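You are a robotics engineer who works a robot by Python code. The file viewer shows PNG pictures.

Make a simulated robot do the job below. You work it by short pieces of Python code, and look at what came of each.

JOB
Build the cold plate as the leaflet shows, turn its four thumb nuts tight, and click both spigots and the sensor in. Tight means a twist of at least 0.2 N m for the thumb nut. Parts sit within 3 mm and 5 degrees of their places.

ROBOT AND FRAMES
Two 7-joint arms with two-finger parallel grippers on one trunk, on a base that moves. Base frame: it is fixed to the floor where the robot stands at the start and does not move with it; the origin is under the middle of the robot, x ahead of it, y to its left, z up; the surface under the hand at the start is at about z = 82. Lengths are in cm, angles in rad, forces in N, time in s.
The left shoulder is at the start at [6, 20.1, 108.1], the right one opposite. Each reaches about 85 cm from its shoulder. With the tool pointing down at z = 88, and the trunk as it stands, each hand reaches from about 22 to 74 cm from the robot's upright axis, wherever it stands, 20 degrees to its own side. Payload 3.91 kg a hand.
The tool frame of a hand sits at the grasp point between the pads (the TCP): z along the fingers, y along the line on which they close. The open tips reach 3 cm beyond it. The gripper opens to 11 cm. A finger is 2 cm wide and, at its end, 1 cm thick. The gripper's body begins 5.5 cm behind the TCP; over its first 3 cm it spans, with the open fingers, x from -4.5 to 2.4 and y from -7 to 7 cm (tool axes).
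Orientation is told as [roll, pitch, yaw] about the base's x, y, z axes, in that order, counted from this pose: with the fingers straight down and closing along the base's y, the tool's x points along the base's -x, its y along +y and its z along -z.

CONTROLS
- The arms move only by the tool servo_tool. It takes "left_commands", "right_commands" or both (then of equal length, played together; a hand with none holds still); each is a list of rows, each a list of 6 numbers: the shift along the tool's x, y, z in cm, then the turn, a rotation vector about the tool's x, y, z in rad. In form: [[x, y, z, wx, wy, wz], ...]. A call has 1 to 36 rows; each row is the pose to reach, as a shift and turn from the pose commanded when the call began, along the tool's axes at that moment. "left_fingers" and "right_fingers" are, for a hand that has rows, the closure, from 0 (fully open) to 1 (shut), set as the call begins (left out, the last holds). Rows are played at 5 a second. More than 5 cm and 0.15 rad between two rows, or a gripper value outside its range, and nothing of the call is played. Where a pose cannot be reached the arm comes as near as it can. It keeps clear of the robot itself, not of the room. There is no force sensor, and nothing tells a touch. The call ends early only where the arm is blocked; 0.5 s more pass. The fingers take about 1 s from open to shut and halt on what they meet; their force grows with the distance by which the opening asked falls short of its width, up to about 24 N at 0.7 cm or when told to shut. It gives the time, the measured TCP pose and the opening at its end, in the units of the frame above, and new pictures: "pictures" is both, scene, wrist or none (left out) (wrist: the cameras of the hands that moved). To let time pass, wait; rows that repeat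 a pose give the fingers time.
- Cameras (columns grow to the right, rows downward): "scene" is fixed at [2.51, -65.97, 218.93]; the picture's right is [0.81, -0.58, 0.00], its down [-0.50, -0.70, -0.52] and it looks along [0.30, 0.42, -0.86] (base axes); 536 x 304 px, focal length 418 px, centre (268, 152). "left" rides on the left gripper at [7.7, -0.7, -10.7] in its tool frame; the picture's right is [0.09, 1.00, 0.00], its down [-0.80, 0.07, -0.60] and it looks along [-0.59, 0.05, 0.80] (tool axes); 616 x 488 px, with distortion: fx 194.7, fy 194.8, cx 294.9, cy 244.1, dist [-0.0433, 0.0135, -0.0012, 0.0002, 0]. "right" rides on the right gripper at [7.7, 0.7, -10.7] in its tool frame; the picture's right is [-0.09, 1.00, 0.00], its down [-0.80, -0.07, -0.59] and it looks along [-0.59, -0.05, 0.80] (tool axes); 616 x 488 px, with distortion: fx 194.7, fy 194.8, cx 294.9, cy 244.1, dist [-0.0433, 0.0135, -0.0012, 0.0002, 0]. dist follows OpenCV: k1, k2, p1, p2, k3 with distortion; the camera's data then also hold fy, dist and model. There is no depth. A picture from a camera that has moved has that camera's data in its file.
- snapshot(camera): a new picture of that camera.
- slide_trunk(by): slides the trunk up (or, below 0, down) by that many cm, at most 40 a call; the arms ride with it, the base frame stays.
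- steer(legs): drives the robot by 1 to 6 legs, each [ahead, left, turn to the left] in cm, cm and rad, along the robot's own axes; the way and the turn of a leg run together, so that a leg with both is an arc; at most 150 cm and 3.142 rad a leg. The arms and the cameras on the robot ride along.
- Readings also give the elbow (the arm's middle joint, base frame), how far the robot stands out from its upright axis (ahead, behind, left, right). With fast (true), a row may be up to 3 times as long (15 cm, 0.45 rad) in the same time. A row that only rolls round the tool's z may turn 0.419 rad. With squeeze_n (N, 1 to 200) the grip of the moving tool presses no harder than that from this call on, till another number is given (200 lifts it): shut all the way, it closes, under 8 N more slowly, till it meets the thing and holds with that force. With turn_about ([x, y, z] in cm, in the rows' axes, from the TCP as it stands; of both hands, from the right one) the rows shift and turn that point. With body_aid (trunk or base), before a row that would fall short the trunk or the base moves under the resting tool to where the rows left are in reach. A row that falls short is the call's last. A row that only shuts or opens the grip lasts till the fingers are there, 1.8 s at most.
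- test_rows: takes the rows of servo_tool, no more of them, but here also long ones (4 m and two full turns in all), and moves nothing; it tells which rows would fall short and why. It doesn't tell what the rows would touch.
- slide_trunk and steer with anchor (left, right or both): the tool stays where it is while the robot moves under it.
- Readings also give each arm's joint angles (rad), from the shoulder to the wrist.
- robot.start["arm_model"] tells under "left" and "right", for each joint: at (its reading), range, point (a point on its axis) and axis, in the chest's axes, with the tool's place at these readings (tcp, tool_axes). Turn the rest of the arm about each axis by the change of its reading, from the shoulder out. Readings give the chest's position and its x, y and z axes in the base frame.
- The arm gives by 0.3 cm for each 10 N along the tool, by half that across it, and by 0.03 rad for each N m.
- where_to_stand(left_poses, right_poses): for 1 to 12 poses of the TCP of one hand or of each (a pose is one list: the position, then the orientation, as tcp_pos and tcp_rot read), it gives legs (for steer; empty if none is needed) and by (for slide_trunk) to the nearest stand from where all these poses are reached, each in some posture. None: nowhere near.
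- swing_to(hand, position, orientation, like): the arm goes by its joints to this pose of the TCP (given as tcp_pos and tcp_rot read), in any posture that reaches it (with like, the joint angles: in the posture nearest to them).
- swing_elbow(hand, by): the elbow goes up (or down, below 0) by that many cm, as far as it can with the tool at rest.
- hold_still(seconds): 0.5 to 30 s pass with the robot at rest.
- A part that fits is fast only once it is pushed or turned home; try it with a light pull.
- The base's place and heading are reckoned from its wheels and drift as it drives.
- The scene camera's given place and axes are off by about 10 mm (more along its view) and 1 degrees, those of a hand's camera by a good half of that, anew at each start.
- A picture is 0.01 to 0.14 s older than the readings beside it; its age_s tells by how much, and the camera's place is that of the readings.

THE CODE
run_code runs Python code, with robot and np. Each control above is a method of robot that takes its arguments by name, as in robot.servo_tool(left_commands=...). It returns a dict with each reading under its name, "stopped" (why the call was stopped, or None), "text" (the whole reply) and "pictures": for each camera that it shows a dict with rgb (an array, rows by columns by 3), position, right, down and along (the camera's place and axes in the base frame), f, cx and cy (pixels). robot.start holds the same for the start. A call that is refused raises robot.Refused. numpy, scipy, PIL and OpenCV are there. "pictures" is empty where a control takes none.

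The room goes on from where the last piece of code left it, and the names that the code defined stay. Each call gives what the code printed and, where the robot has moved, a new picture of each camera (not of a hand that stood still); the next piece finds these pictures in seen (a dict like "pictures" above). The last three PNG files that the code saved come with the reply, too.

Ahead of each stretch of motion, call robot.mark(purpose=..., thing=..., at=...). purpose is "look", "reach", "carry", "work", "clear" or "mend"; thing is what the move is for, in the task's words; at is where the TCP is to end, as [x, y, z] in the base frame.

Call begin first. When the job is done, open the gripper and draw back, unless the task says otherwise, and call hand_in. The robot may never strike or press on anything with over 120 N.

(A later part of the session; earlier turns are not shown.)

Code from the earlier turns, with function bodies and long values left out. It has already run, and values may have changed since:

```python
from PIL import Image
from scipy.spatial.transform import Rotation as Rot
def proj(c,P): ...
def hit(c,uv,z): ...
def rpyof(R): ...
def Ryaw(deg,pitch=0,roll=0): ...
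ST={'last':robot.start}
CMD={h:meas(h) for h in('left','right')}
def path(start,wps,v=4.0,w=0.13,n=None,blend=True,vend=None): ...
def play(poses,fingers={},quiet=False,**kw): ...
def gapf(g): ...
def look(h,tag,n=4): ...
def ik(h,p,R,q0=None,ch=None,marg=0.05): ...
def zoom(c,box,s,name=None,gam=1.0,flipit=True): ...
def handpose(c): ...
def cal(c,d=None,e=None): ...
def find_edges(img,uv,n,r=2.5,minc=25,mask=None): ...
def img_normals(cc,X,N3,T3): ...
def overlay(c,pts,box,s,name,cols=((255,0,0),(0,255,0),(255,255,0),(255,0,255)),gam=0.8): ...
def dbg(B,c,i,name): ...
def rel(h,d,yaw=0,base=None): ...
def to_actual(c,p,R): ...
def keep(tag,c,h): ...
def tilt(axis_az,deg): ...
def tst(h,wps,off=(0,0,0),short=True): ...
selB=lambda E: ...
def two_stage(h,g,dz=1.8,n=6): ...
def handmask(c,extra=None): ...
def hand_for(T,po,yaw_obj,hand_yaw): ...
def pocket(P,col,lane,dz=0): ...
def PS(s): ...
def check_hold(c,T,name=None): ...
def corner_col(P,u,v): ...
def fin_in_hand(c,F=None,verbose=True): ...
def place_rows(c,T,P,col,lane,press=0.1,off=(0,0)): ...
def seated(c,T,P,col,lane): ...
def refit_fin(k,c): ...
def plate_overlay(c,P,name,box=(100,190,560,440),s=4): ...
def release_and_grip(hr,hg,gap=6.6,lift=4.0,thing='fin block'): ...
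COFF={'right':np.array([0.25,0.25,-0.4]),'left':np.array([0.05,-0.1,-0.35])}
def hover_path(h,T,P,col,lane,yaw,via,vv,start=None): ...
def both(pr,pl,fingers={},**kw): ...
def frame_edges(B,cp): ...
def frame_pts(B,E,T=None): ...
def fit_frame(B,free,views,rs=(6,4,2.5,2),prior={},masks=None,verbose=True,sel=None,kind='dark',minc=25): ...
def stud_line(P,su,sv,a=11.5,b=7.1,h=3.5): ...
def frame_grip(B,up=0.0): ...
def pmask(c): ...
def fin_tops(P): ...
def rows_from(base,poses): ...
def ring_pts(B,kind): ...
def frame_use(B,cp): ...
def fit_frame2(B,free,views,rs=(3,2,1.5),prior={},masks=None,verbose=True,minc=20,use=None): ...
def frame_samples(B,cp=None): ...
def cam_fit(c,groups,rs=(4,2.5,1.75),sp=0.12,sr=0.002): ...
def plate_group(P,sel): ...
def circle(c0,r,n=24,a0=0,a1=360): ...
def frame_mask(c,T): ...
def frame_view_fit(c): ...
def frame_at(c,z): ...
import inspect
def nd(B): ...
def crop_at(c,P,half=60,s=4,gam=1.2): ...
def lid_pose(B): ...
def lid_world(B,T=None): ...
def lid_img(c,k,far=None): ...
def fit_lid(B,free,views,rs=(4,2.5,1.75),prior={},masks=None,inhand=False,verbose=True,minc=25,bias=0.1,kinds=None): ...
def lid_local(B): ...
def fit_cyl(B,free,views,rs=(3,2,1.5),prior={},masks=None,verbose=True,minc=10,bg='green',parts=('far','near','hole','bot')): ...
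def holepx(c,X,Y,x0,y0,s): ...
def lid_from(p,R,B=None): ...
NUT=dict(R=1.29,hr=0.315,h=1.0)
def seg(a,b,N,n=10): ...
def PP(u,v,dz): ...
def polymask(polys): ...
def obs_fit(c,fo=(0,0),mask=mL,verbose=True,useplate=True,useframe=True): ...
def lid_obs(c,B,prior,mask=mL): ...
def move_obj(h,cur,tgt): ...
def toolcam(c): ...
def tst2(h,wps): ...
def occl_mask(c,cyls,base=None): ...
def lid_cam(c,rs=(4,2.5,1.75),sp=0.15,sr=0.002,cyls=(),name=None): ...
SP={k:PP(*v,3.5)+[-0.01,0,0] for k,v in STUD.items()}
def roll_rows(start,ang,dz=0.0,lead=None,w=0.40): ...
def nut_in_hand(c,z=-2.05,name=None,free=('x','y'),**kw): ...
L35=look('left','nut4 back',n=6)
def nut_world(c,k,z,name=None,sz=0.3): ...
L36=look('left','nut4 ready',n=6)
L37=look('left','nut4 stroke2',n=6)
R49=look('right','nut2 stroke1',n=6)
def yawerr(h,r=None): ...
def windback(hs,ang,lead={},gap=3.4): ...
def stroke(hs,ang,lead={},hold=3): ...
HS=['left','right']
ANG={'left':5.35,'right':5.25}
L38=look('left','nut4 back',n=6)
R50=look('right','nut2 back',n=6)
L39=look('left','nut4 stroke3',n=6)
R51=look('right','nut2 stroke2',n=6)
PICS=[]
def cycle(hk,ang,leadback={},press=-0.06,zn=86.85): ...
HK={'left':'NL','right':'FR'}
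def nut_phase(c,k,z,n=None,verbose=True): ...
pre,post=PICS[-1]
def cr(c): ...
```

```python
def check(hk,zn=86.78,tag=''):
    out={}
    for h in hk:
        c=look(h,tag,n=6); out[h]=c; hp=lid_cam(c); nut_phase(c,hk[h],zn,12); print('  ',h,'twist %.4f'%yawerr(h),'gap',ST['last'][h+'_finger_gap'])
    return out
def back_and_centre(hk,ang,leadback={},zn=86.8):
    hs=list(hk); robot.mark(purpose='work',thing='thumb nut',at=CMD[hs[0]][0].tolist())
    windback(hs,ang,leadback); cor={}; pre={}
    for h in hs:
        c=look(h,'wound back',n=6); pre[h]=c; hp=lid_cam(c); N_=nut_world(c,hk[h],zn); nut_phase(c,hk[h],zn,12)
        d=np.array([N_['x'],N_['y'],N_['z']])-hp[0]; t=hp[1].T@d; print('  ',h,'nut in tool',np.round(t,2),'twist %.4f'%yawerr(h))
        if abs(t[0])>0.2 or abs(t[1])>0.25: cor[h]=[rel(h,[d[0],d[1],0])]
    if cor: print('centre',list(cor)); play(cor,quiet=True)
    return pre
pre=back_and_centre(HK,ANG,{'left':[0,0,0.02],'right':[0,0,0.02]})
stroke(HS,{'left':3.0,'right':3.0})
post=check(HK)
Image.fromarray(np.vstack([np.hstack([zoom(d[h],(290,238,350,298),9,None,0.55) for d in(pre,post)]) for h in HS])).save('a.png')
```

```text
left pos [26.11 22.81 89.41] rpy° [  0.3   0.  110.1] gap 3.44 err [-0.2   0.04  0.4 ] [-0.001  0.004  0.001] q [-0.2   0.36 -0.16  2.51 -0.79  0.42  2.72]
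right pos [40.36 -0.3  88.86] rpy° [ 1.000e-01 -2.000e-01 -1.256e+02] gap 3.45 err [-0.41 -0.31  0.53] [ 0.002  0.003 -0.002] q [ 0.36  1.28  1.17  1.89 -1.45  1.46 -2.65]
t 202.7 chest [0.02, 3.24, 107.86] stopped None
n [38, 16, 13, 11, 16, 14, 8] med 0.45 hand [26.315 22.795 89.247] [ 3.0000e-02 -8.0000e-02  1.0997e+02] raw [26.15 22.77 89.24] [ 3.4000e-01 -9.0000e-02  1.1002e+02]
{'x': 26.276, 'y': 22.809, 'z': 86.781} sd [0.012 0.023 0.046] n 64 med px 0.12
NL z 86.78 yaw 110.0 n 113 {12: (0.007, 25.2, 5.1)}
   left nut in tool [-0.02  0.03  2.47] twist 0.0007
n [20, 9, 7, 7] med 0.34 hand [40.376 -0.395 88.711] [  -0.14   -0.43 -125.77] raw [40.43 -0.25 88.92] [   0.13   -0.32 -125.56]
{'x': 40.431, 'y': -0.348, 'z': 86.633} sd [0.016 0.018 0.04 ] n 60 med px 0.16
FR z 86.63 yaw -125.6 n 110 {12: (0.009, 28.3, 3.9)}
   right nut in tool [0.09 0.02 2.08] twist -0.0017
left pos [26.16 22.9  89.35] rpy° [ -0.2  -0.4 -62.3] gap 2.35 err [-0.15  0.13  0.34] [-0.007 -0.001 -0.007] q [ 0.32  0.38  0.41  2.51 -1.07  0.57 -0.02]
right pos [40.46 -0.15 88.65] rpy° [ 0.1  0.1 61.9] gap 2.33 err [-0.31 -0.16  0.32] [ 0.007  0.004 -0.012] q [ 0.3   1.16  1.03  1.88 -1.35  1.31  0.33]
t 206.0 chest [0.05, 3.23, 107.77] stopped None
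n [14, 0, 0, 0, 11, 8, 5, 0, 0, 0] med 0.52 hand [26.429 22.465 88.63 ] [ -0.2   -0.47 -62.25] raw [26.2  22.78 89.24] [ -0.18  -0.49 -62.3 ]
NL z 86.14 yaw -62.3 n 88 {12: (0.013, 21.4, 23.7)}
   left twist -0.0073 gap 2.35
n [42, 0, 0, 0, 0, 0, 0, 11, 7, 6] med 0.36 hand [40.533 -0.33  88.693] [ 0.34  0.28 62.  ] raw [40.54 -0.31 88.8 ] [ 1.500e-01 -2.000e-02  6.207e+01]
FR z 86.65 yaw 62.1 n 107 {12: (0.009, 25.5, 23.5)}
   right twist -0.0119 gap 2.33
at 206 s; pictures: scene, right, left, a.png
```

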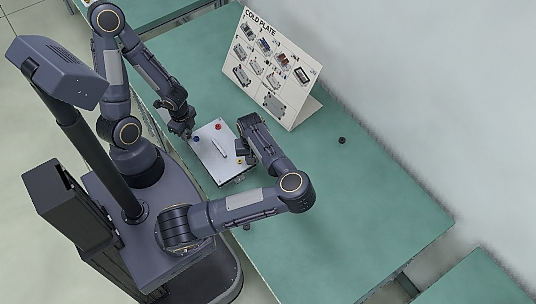

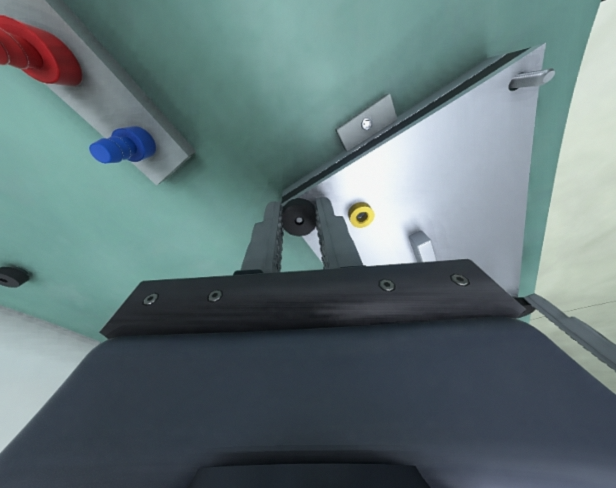

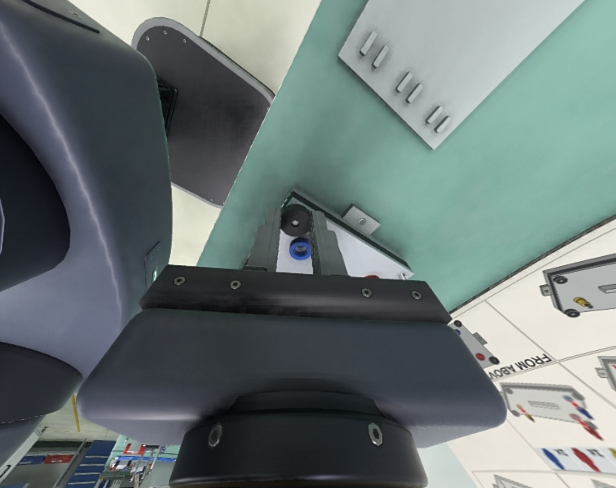

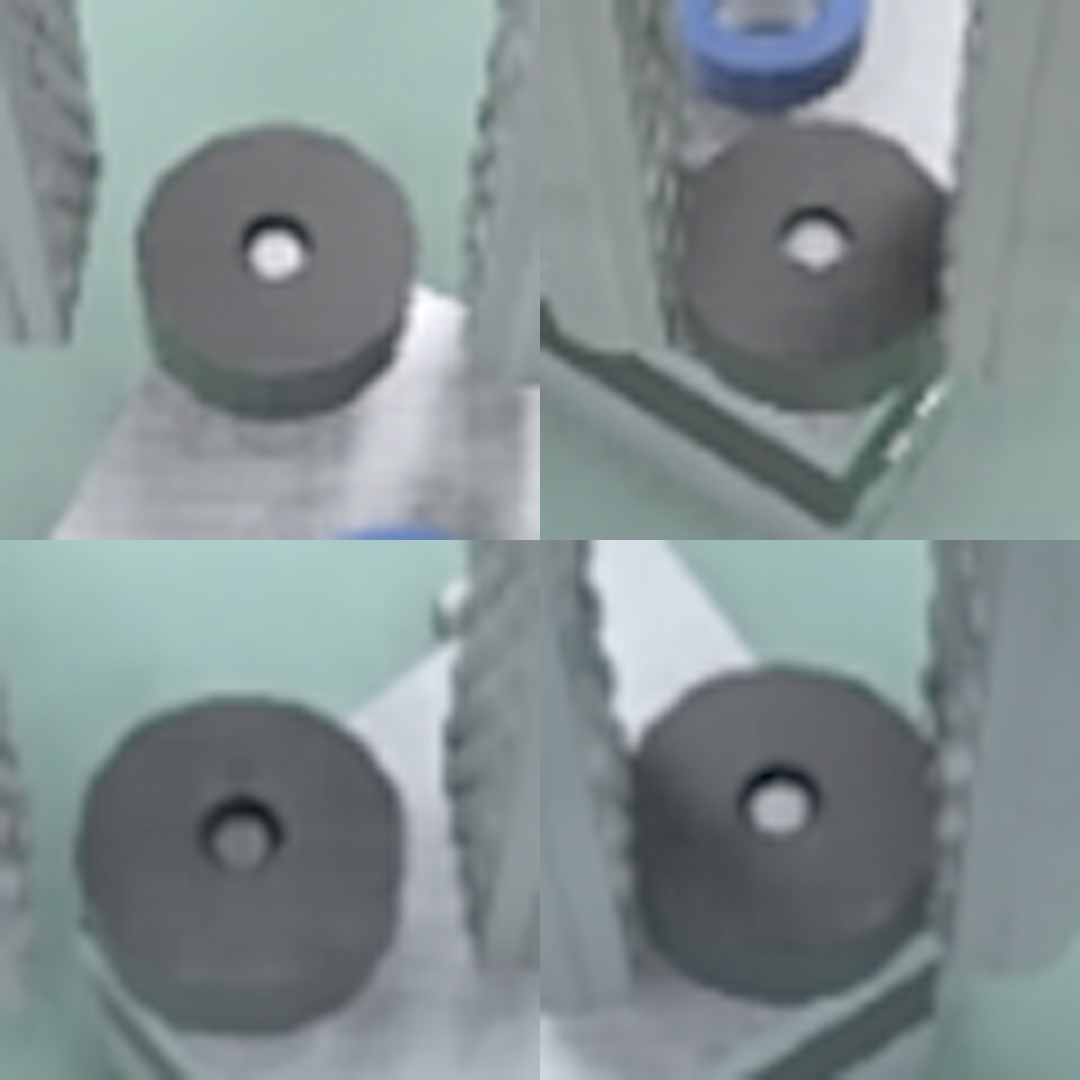

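```python
robot.mark(purpose='work',thing='thumb nuts',at=CMD['left'][0].tolist())
r=play({'left':roll_rows(CMD['left'],2.7),'right':roll_rows(CMD['right'],2.05)})
post2=check(HK)
Image.fromarray(np.vstack([np.hstack([zoom(d[h],(290,238,350,298),9,None,0.55) for d in(post,post2)]) for h in HS])).save('a.png')
```

```text
left pos [26.11 22.95 89.32] rpy° [  0.2   0.  143.5] gap 2.34 err [-0.2   0.18  0.31] [-0.002  0.     0.001] q [ 0.64  0.49  0.78  2.51 -1.22  0.74 -2.57]
right pos [40.39 -0.13 88.7 ] rpy° [ -0.1   0.  -55.6] gap 2.32 err [-0.38 -0.14  0.37] [ 0.006  0.003 -0.012] q [ 0.19  1.04  0.85  1.88 -1.23  1.14  2.34]
t 208.2 chest [-0.01, 3.33, 108.08] stopped None
n [38, 10, 5, 9, 16, 14, 8] med 0.35 hand [26.384 22.8   89.171] [ 2.700e-01 -1.400e-01  1.433e+02] raw [26.2  22.78 89.18] [ 2.4000e-01 -1.0000e-01  1.4331e+02]
NL z 86.70 yaw 143.3 n 107 {12: (0.008, 19.0, 25.7)}
   left twist 0.0005 gap 2.34
n [32, 16, 14, 9] med 0.57 hand [40.461 -0.165 88.738] [-1.800e-01  3.000e-02 -5.553e+01] raw [40.56 -0.19 88.64] [-5.000e-02 -5.000e-02 -5.538e+01]
FR z 86.73 yaw -55.4 n 106 {12: (0.009, 28.4, 23.8)}
   right twist -0.0119 gap 2.32
at 208 s; pictures: scene, right, left, a.png
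```

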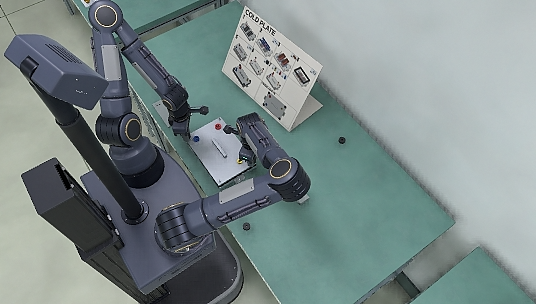

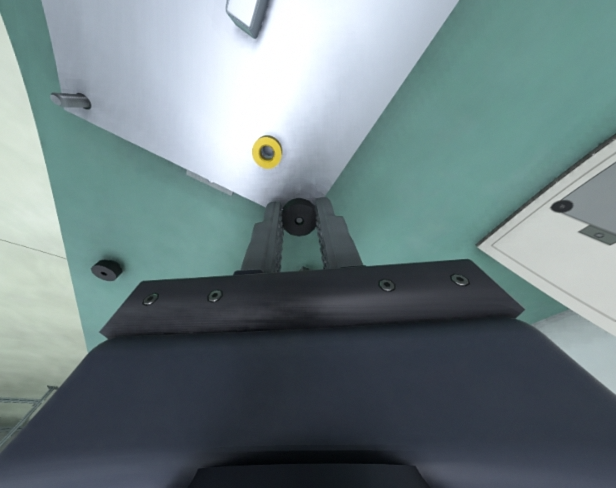

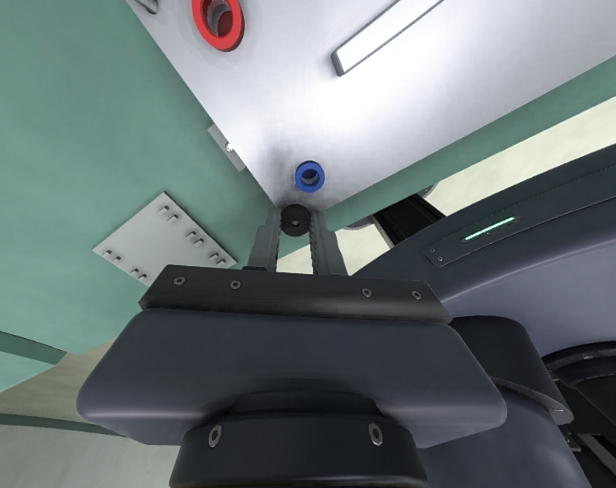

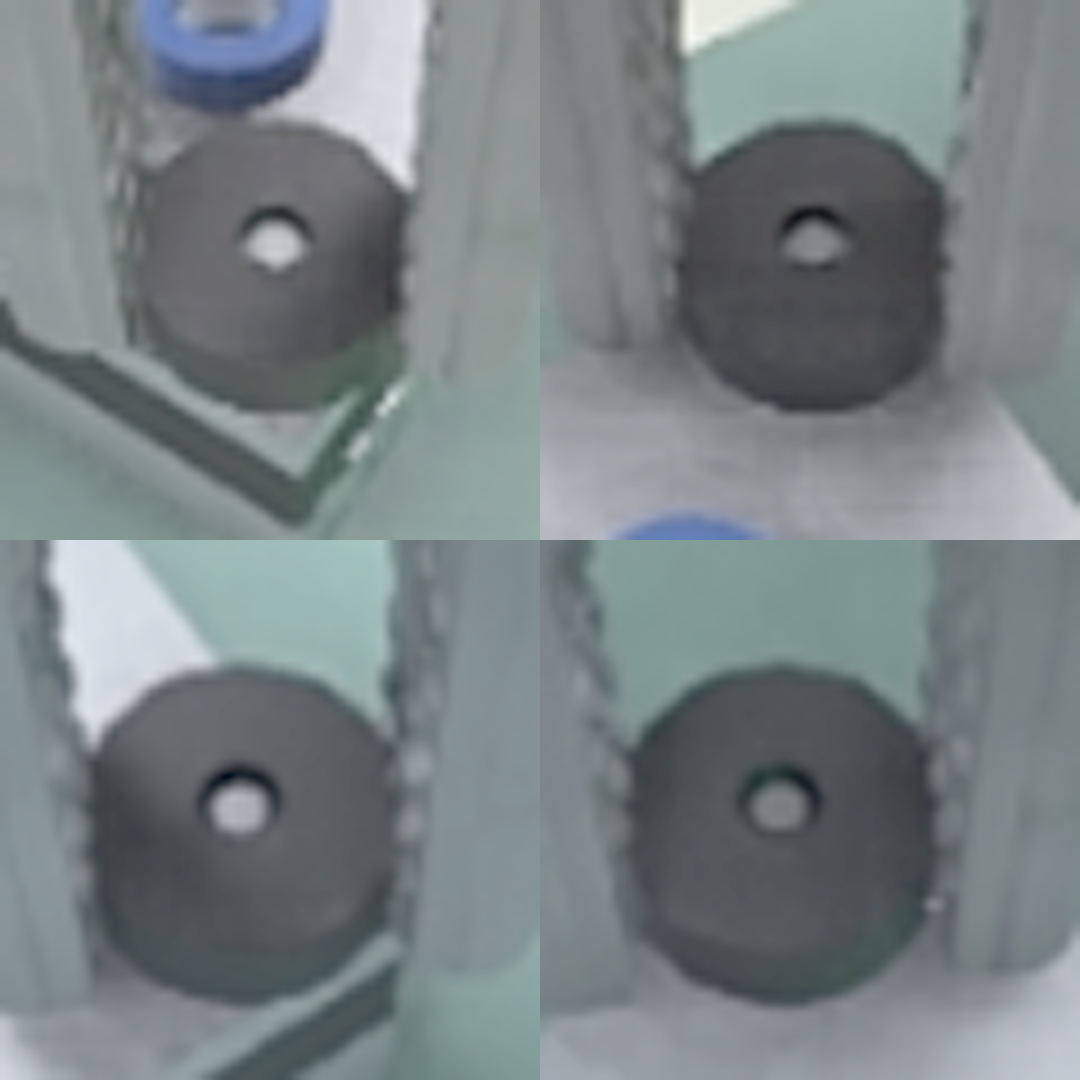

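```python
pre=back_and_centre(HK,{'left':5.7,'right':5.05},{'left':[0,0,-0.03],'right':[0,0,0.0]},zn=86.7)
stroke(HS,{'left':5.44,'right':5.31})
post=check(HK,86.65)
Image.fromarray(np.vstack([np.hstack([zoom(d[h],(290,238,350,298),9,None,0.55) for d in(pre,post)]) for h in HS])).save('a.png')
```

```text
left pos [26.16 22.94 89.3 ] rpy° [2.000e-01 1.000e-01 1.103e+02] gap 3.43 err [-0.15  0.17  0.32] [-0.001  0.002  0.005] q [-0.18  0.36 -0.15  2.51 -0.81  0.41  2.74]
right pos [40.35 -0.31 88.79] rpy° [-1.000e-01 -1.000e-01 -1.258e+02] gap 3.43 err [-0.42 -0.32  0.46] [ 0.006  0.004 -0.004] q [ 0.37  1.28  1.17  1.89 -1.45  1.45 -2.65]
t 212.9 chest [-0.06, 3.28, 108.03] stopped None
n [38, 16, 13, 11, 15, 14, 7] med 0.47 hand [26.311 22.825 89.218] [-5.0000e-02  9.0000e-02  1.1015e+02] raw [26.05 22.87 89.22] [2.7000e-01 5.0000e-02 1.1024e+02]
{'x': 26.275, 'y': 22.812, 'z': 86.684} sd [0.013 0.025 0.048] n 64 med px 0.16
NL z 86.68 yaw 110.2 n 112 {12: (0.01, 20.0, 29.8)}
   left nut in tool [-0.    0.04  2.53] twist 0.0047
n [20, 9, 7, 7] med 0.41 hand [40.379 -0.392 88.751] [  -0.22   -0.15 -125.9 ] raw [40.39 -0.32 89.04] [ 5.0000e-02 -6.0000e-02 -1.2578e+02]
{'x': 40.418, 'y': -0.358, 'z': 86.545} sd [0.017 0.019 0.041] n 58 med px 0.18
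FR z 86.55 yaw -125.8 n 108 {12: (0.009, 28.8, 4.6)}
   right nut in tool [0.06 0.02 2.21] twist -0.0037
left pos [26.25 22.76 89.24] rpy° [  0.3   0.2 158.5] gap 2.52 err [-0.06 -0.01  0.26] [-0.006 -0.002  0.003] q [ 0.63  0.48  0.77  2.51 -1.2   0.72 -2.33]
right pos [40.36 -0.22 88.75] rpy° [  0.1   0.  -69.5] gap 2.33 err [-0.41 -0.23  0.42] [0.007 0.001 0.005] q [ 0.18  1.02  0.83  1.89 -1.21  1.12  2.57]
t 217.3 chest [0.09, 3.25, 108.01] stopped None
n [39, 7, 1, 10, 16, 14, 9] med 0.47 hand [26.4   22.811 89.253] [  0.29   0.18 158.44] raw [26.18 22.8  89.27] [  0.26   0.2  158.51]
NL z 86.65 yaw 158.5 n 99 {12: (0.007, 3.1, 24.6)}
   left twist 0.0025 gap 2.52
n [34, 16, 14, 9] med 0.39 hand [40.48  -0.138 88.799] [-3.000e-02  4.000e-02 -6.933e+01] raw [40.51 -0.11 88.83] [  0.18  -0.07 -69.32]
FR z 86.65 yaw -69.3 n 111 {12: (0.008, 17.7, 27.0)}
   right twist 0.0051 gap 2.33
at 217 s; pictures: scene, right, left, a.png
```

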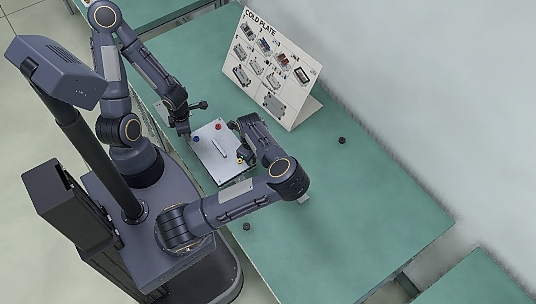

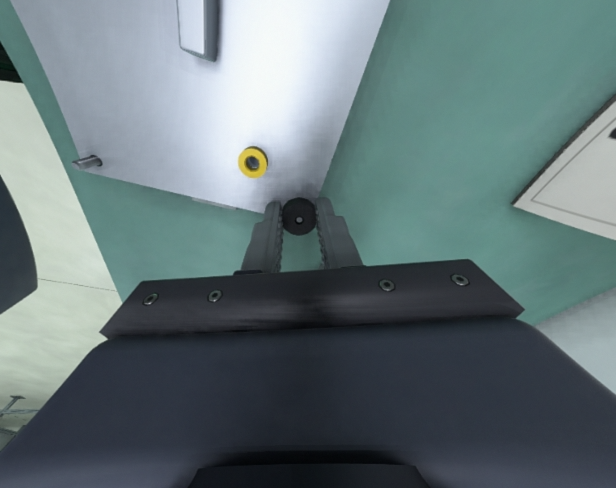

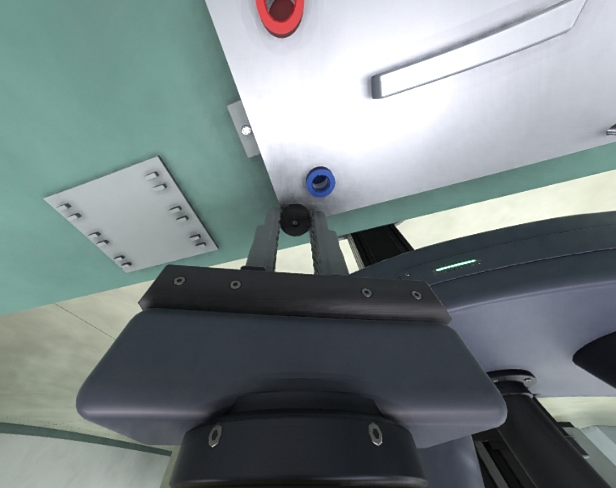

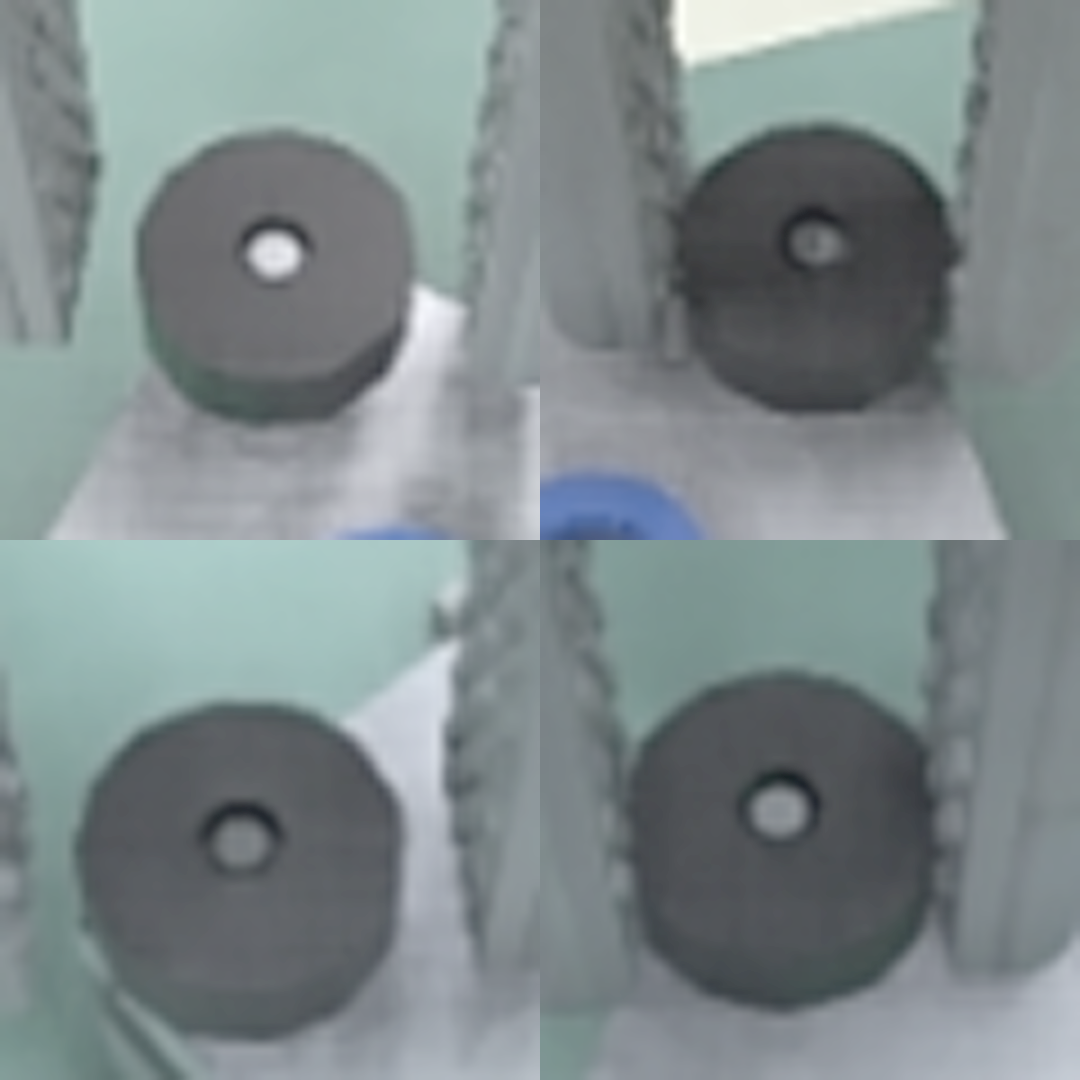

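```python
robot.mark(purpose='work',thing='thumb nuts',at=CMD['left'][0].tolist())
r=play({h:[(CMD[h][0],CMD[h][1]@Rot.from_rotvec([0,0,a]).as_matrix()) for a in(0.09,0.18,0.262)] for h in HS})
post2=check(HK,86.65)
Image.fromarray(np.vstack([np.hstack([zoom(d[h],(290,238,350,298),9,None,0.55) for d in(post,post2)]) for h in HS])).save('a.png')
```

```text
left pos [26.23 22.77 89.23] rpy° [  0.2   0.3 143.1] gap 2.47 err [-0.08 -0.    0.25] [-0.005 -0.004 -0.003] q [ 0.65  0.49  0.79  2.51 -1.22  0.74 -2.58]
right pos [40.38 -0.46 88.84] rpy° [  0.2   0.  -85.1] gap 2.47 err [-0.39 -0.47  0.51] [ 0.007 -0.002 -0.006] q [ 0.16  1.    0.8   1.89 -1.2   1.1   2.84]
t 218.3 chest [-0.01, 3.22, 108.09] stopped None
n [39, 12, 5, 10, 16, 14, 8] med 0.42 hand [26.39  22.785 89.255] [  0.27   0.16 143.08] raw [26.13 22.71 89.32] [  0.26   0.2  143.05]
NL z 86.75 yaw 143.0 n 111 {12: (0.01, 2.0, 8.9)}
   left twist -0.0035 gap 2.47
n [35, 16, 13, 10] med 0.45 hand [40.53  -0.376 88.787] [ 5.000e-02 -2.000e-02 -8.516e+01] raw [40.51 -0.27 88.89] [  0.16  -0.11 -85.12]
FR z 86.65 yaw -85.1 n 109 {12: (0.009, 17.0, 12.1)}
   right twist -0.0059 gap 2.47
at 218 s; pictures: scene, right, left, a.png
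```

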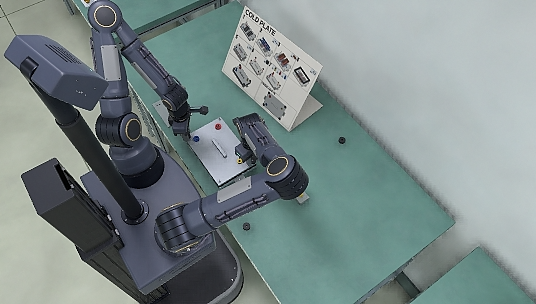

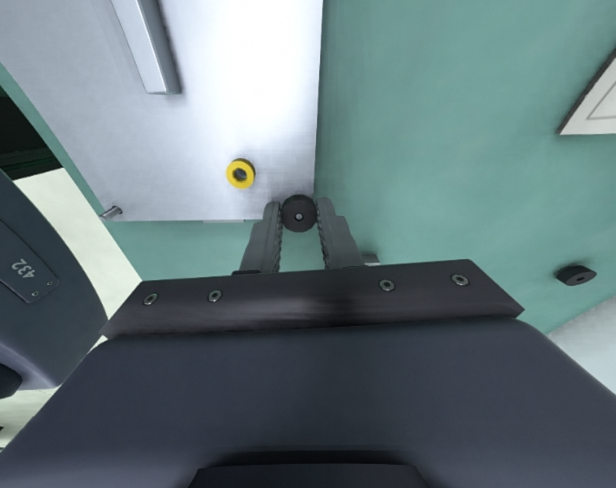

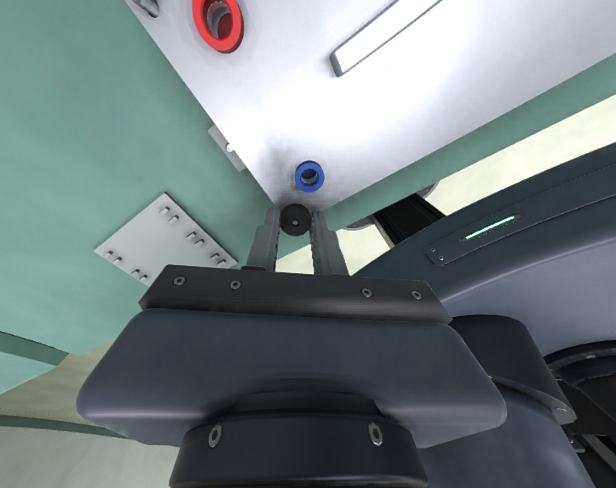

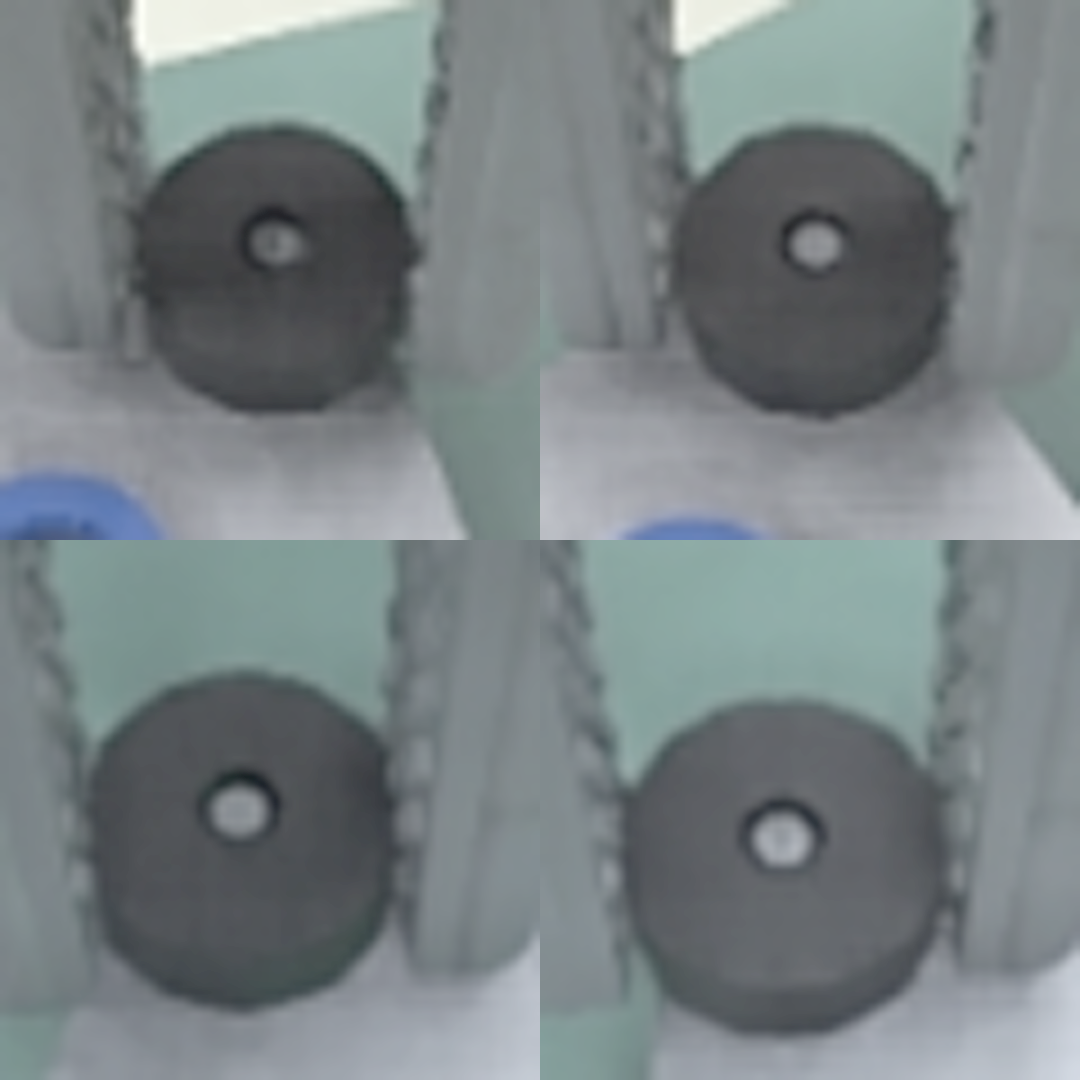

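```python
OCC={k:(SP[k][0],SP[k][1],85.3,86.8,1.5) for k in('NL','FR')}
c=post2['right']; q=hit(cal(c,None,c['e']),np.array([580.,277]),83.2); N3=fit_cyl(dict(NUT,x=q[0],y=q[1],z=83.2),['x','y'],[c],rs=(6,4,2,1.5)); dbg(N3,c,0,'a.png')
n3=np.array([N3['x'],N3['y'],83.2])
def tilted(top,az,deg,eng=0.85):
    R=tilt(az,deg)@Ryaw(az); return top-[0,0,eng/2]-R[:,2]*(3-eng/2),R
for deg in(10,12,14,16):
    p,R=tilted(n3,5,deg); p=p+COFF['right']
    print(deg,np.round(p,2),tst('right',[(CMD['right'][0]+[0,0,4],CMD['right'][1]),(p+[-1,0,3.3],R),(p,R)]), np.round(ik('right',p,R,[0.36,1.32,0.6,0.6,-0.93,1.4,0])[0],2))
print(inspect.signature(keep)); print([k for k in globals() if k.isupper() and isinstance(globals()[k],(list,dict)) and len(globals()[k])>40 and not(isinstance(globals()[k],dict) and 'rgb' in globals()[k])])
```

```text
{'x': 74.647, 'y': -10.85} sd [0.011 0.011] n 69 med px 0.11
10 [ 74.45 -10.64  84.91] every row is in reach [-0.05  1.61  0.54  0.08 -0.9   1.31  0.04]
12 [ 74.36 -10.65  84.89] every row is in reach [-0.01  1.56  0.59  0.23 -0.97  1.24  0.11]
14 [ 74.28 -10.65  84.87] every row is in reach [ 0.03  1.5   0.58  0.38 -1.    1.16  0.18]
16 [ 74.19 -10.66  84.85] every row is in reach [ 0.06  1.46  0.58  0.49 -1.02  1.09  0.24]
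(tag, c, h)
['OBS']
at 218 s; pictures: scene, a.png
```

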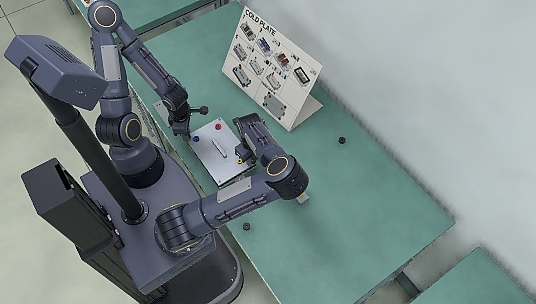

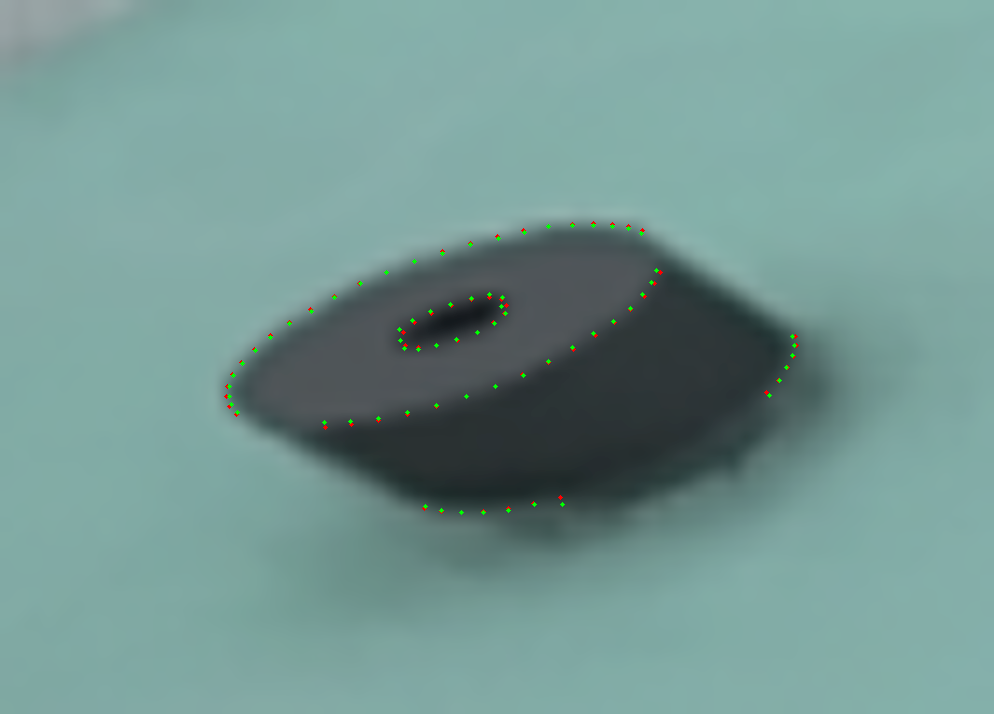

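```python
p3,R3_=tilted(n3,5,14); pre3=p3+COFF['right']+[-0.6,0,3.4]
g0=rel('right',[0,0.1,0.1])
pr=[CMD['right'],g0]+path(g0,[rel('right',[0.3,0,3.6],12),(np.array([62,-6.5,91.5]),tilt(5,9)@Ryaw(-22)),(pre3,R3_)],v=[1.4,3.2,2.6],w=0.14)
g1=rel('left',[0,0,0.1])
pl=[CMD['left'],g1]+path(g1,[rel('left',[0,0.2,3.2],22),(np.array([30,35.5,94]),Ryaw(-90))],v=[1.2,3],w=0.142)
print(len(pr),len(pl))
robot.mark(purpose='reach',thing='thumb nut',at=pre3.tolist())
r=both(pr,pl,{'right':gapf(4.6),'left':gapf(3.6)})
R60=look('right','pre nut3'); L50=look('left','aside',n=6)
q=hit(cal(R60),proj(cal(R60),n3),83.2); N3=fit_cyl(dict(NUT,x=q[0],y=q[1],z=83.22),['x','y','z'],[R60],rs=(6,4,2,1.5),prior=dict(z=0.07)); dbg(N3,R60,0,'a.png'); print(handpose(R60)[0])
zoom(L50,(200,190,440,330),5,'b.png',0.7)
```

```text
18 20
right pos [ 73.36 -10.96  88.57] rpy° [  0.2 -13.6   4.8] gap 4.6 err [-0.32 -0.31  0.3 ] [ 0.003  0.007 -0.003] q [ 0.12  1.42  0.9   0.55 -1.31  1.26  0.28]
left pos [29.92 35.56 94.25] rpy° [ -0.1   0.1 -89.8] gap 3.56 err [-0.08  0.06  0.25] [0.001 0.001 0.003] q [ 0.84  0.14  0.52  2.26 -0.62  0.73 -1.44]
t 223.2 chest [0.06, 3.21, 107.7] stopped None
{'x': 74.732, 'y': -10.676, 'z': 83.224} sd [0.027 0.006 0.037] n 73 med px 0.08
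[ 73.36218049 -11.01346972  88.66295705]
at 223 s; pictures: scene, right, left, a.png, b.png
```

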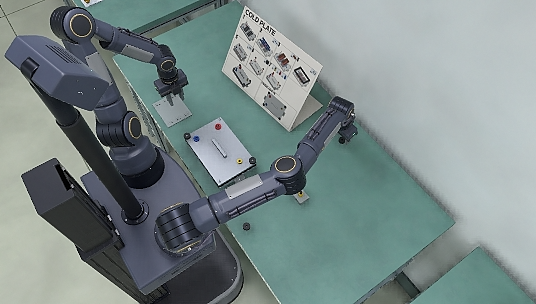

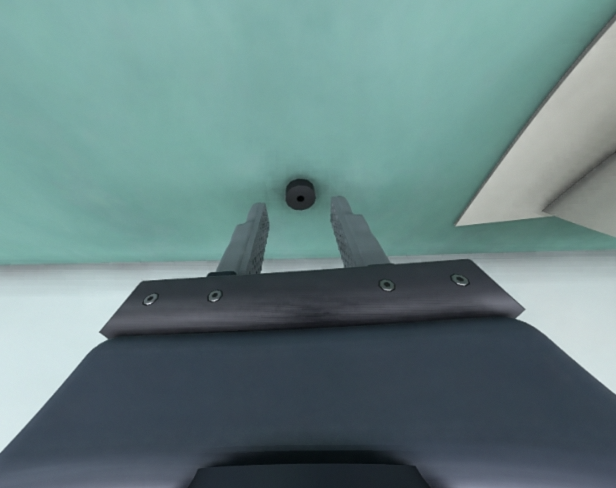

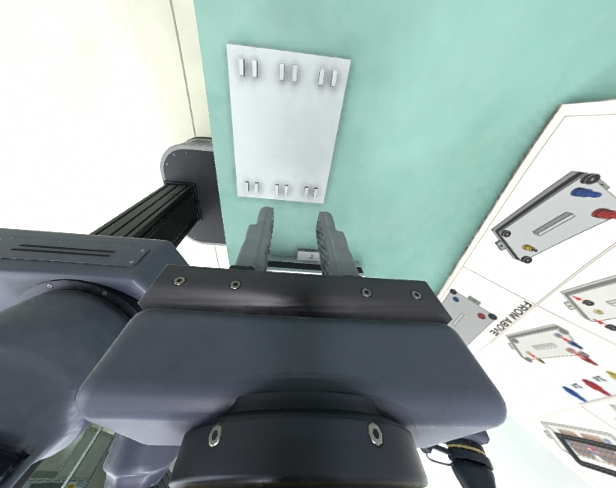

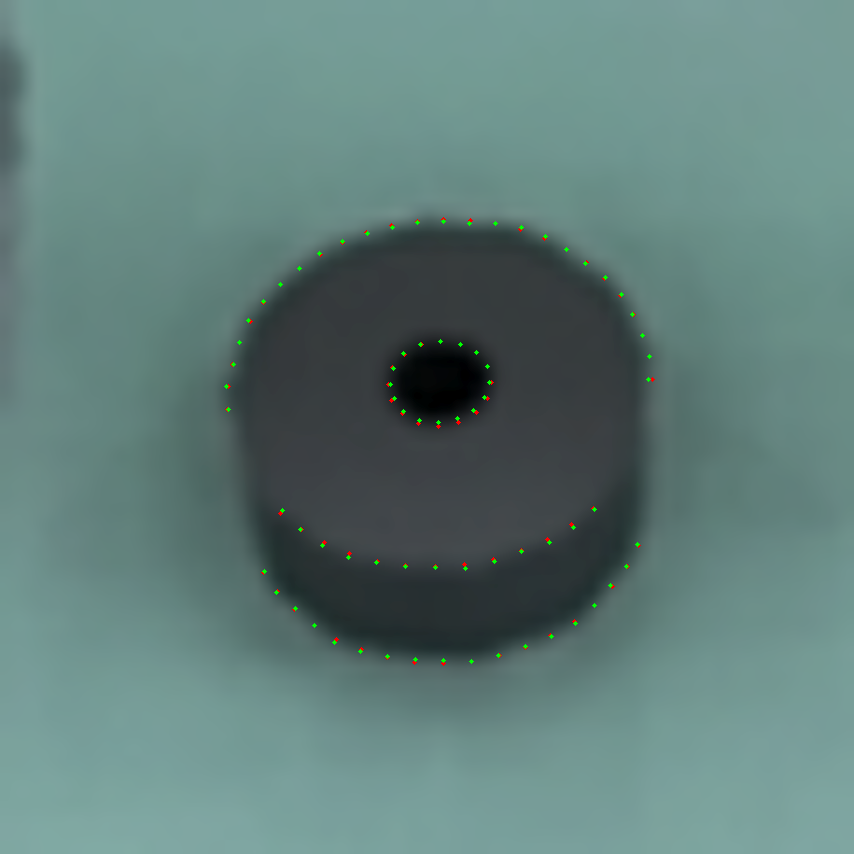

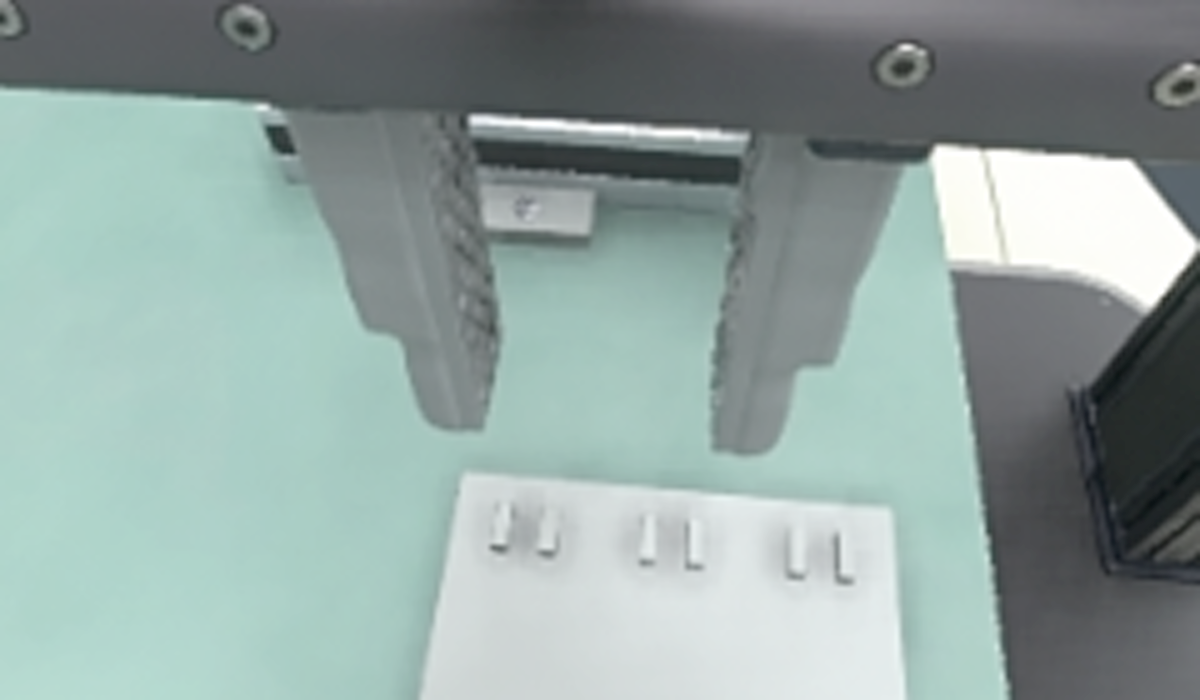

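```python
p3,R3_=tilted(np.array([N3['x'],N3['y'],N3['z']]),5,14); gR=to_actual(R60,p3,R3_)
print(tst('right',[gR]))
robot.mark(purpose='reach',thing='thumb nut',at=p3.tolist())
r=play({'right':path(CMD['right'],[(gR[0]+[-0.15,0,1.5],gR[1]),gR],v=[1.0,0.8],n=5)})
R61=look('right','at nut3',n=6); N3b=fit_cyl(N3,['x','y','z'],[R61],prior=dict(z=0.07)); h_=handpose(R61)
t3=h_[1].T@(np.array([N3b['x'],N3b['y'],N3b['z']])-h_[0]); print(h_[0],t3,R3_.T@(np.array([N3['x'],N3['y'],N3['z']])-p3))
zoom(R61,(260,230,380,320),8,'a.png',0.7)
```

```text
every row is in reach
right pos [ 73.98 -10.7   85.2 ] rpy° [ -0.1 -14.    4.8] gap 4.6 err [-0.45 -0.33  0.29] [ 0.002  0.004 -0.005] q [ 0.1   1.5   0.88  0.47 -1.31  1.21  0.25]
t 224.5 chest [0.06, 3.21, 107.7] stopped None
{'x': 74.689, 'y': -10.791, 'z': 83.237} sd [0.025 0.005 0.027] n 68 med px 0.08
[ 74.01122084 -10.81523062  85.14976592] [-0.19392211 -0.0260076   2.02020404] [-1.02816806e-01 -9.92724624e-16  2.16262432e+00]
at 224 s; pictures: scene, right, a.png
```

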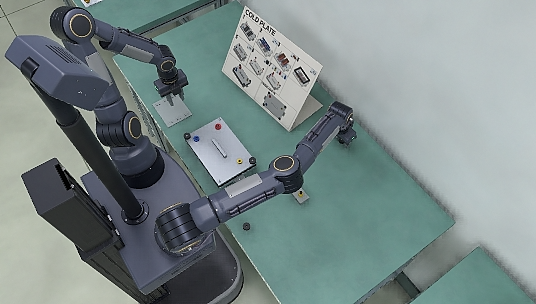

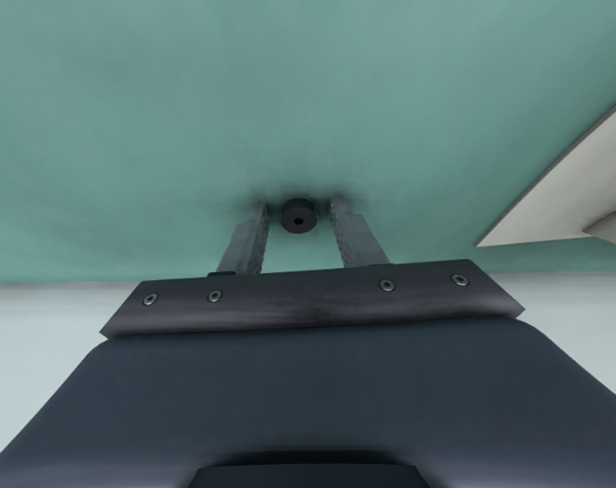

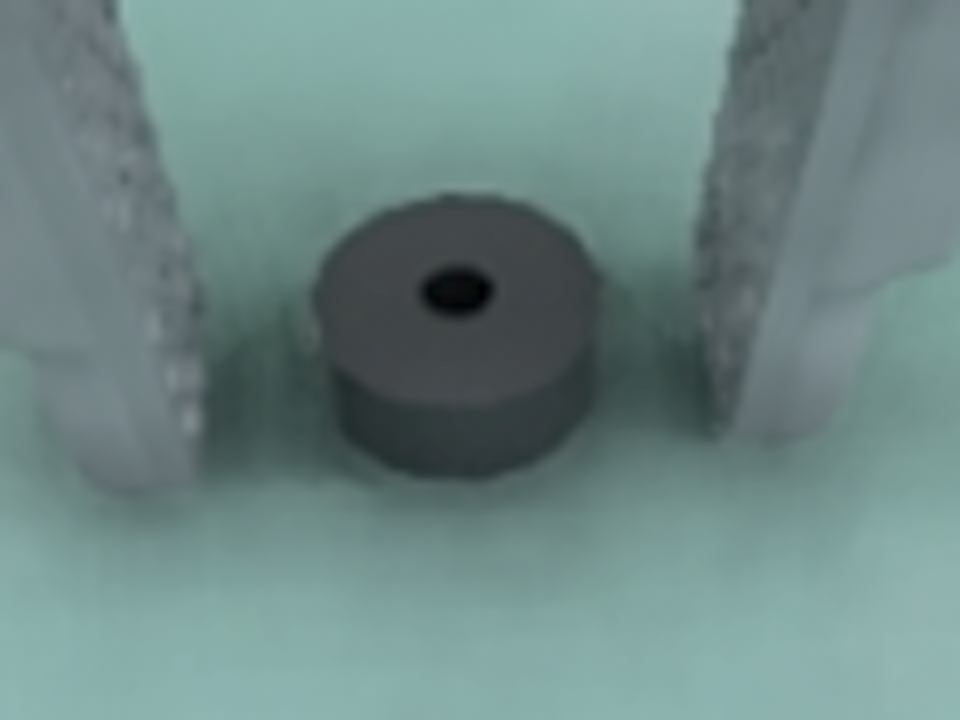

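```python
Rgrip3=h_[1].copy()
g0=rel('right',[0.05,0.02,0.08])
Rz=lambda d:Rot.from_euler('z',d,degrees=True).as_matrix()
Rp=Rz(45)@Rgrip3; t3g=t3+Rgrip3.T@[-0.05,0,-0.08]; t3g[1]=0
ph=np.r_[SP['FL'][:2],89.5]-Rp@t3g
pr=[g0]*5+path(g0,[(g0[0]+[-1.2,0.2,3.2],g0[1]),(np.array([57.5,-4.5,92.5]),Rz(16)@g0[1]),(ph+COFF['right']+[1.2,-2,1.0],Rz(43)@g0[1]),(ph+COFF['right'],Rz(45)@g0[1])],v=[1.4,3.3,3.3,1.4])
robot.mark(purpose='carry',thing='thumb nut',at=ph.tolist())
r=both(pr,[CMD['left']],{'right':1})
R62=look('right','nut3 hover',n=8)
hr=lid_cam(R62,name='a.png')
top=hr[0]+hr[1]@t3g; ax=hr[1]@Rgrip3.T@[0,0,1]; print('pred top',top,'axis',ax)
R62['nomask']=True
Nh=fit_cyl(dict(NUT,x=top[0],y=top[1],z=top[2]),['x','y'],[R62],minc=8); Nh2=fit_cyl(Nh,['x','y','z','roll','pitch'],[R62],minc=8,prior=dict(z=0.2,roll=0.1,pitch=0.1)); R62.pop('nomask')
cc=cal(R62,None,R62['e']); st=np.r_[circle(SP['FL'],0.2,8)[0],circle(SP['FL']-[0,0,1.43],0.3,8)[0]]
overlay(R62,[Nh['_dbg'][0][0],Nh['_dbg'][0][1],proj(cc,st)],(290,245,346,310),15,'b.png'); print(SP['FL'])
```

```text
right pos [40.   22.4  91.65] rpy° [  0.2 -14.3  49.8] gap 2.42 err [-0.35 -0.14  0.56] [ 0.004  0.005 -0.003] q [-0.24  1.34  0.98  1.53 -1.44  1.18  0.79]
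left pos [29.82 35.76 94.28] rpy° [ -0.1   0.1 -89.8] gap 3.56 err [-0.18  0.26  0.28] [0.002 0.001 0.003] q [ 0.89  0.15  0.57  2.26 -0.65  0.73 -1.42]
t 230.6 chest [-0.04, 3.27, 108.07] stopped None
n [35, 16, 13, 9, 2, 5, 4] med 0.39 hand [40.09  22.237 91.719] [  0.06 -14.39  49.79] raw [40.2  22.26 91.76] [ 4.000e-02 -1.444e+01  4.980e+01]
pred top [40.50250093 22.72765726 89.73012957] axis [-8.22991622e-04 -7.98509387e-03  9.99967780e-01]
{'x': 40.516, 'y': 22.755} sd [0.007 0.006] n 64 med px 0.12
{'x': 40.555, 'y': 22.799, 'z': 89.666, 'roll': -0.01, 'pitch': -0.28} sd [0.027 0.03  0.046 0.014 0.014] n 64 med px 0.11
[40.50596058 22.76959504 86.69926322]
at 231 s; pictures: scene, right, a.png, b.png
```

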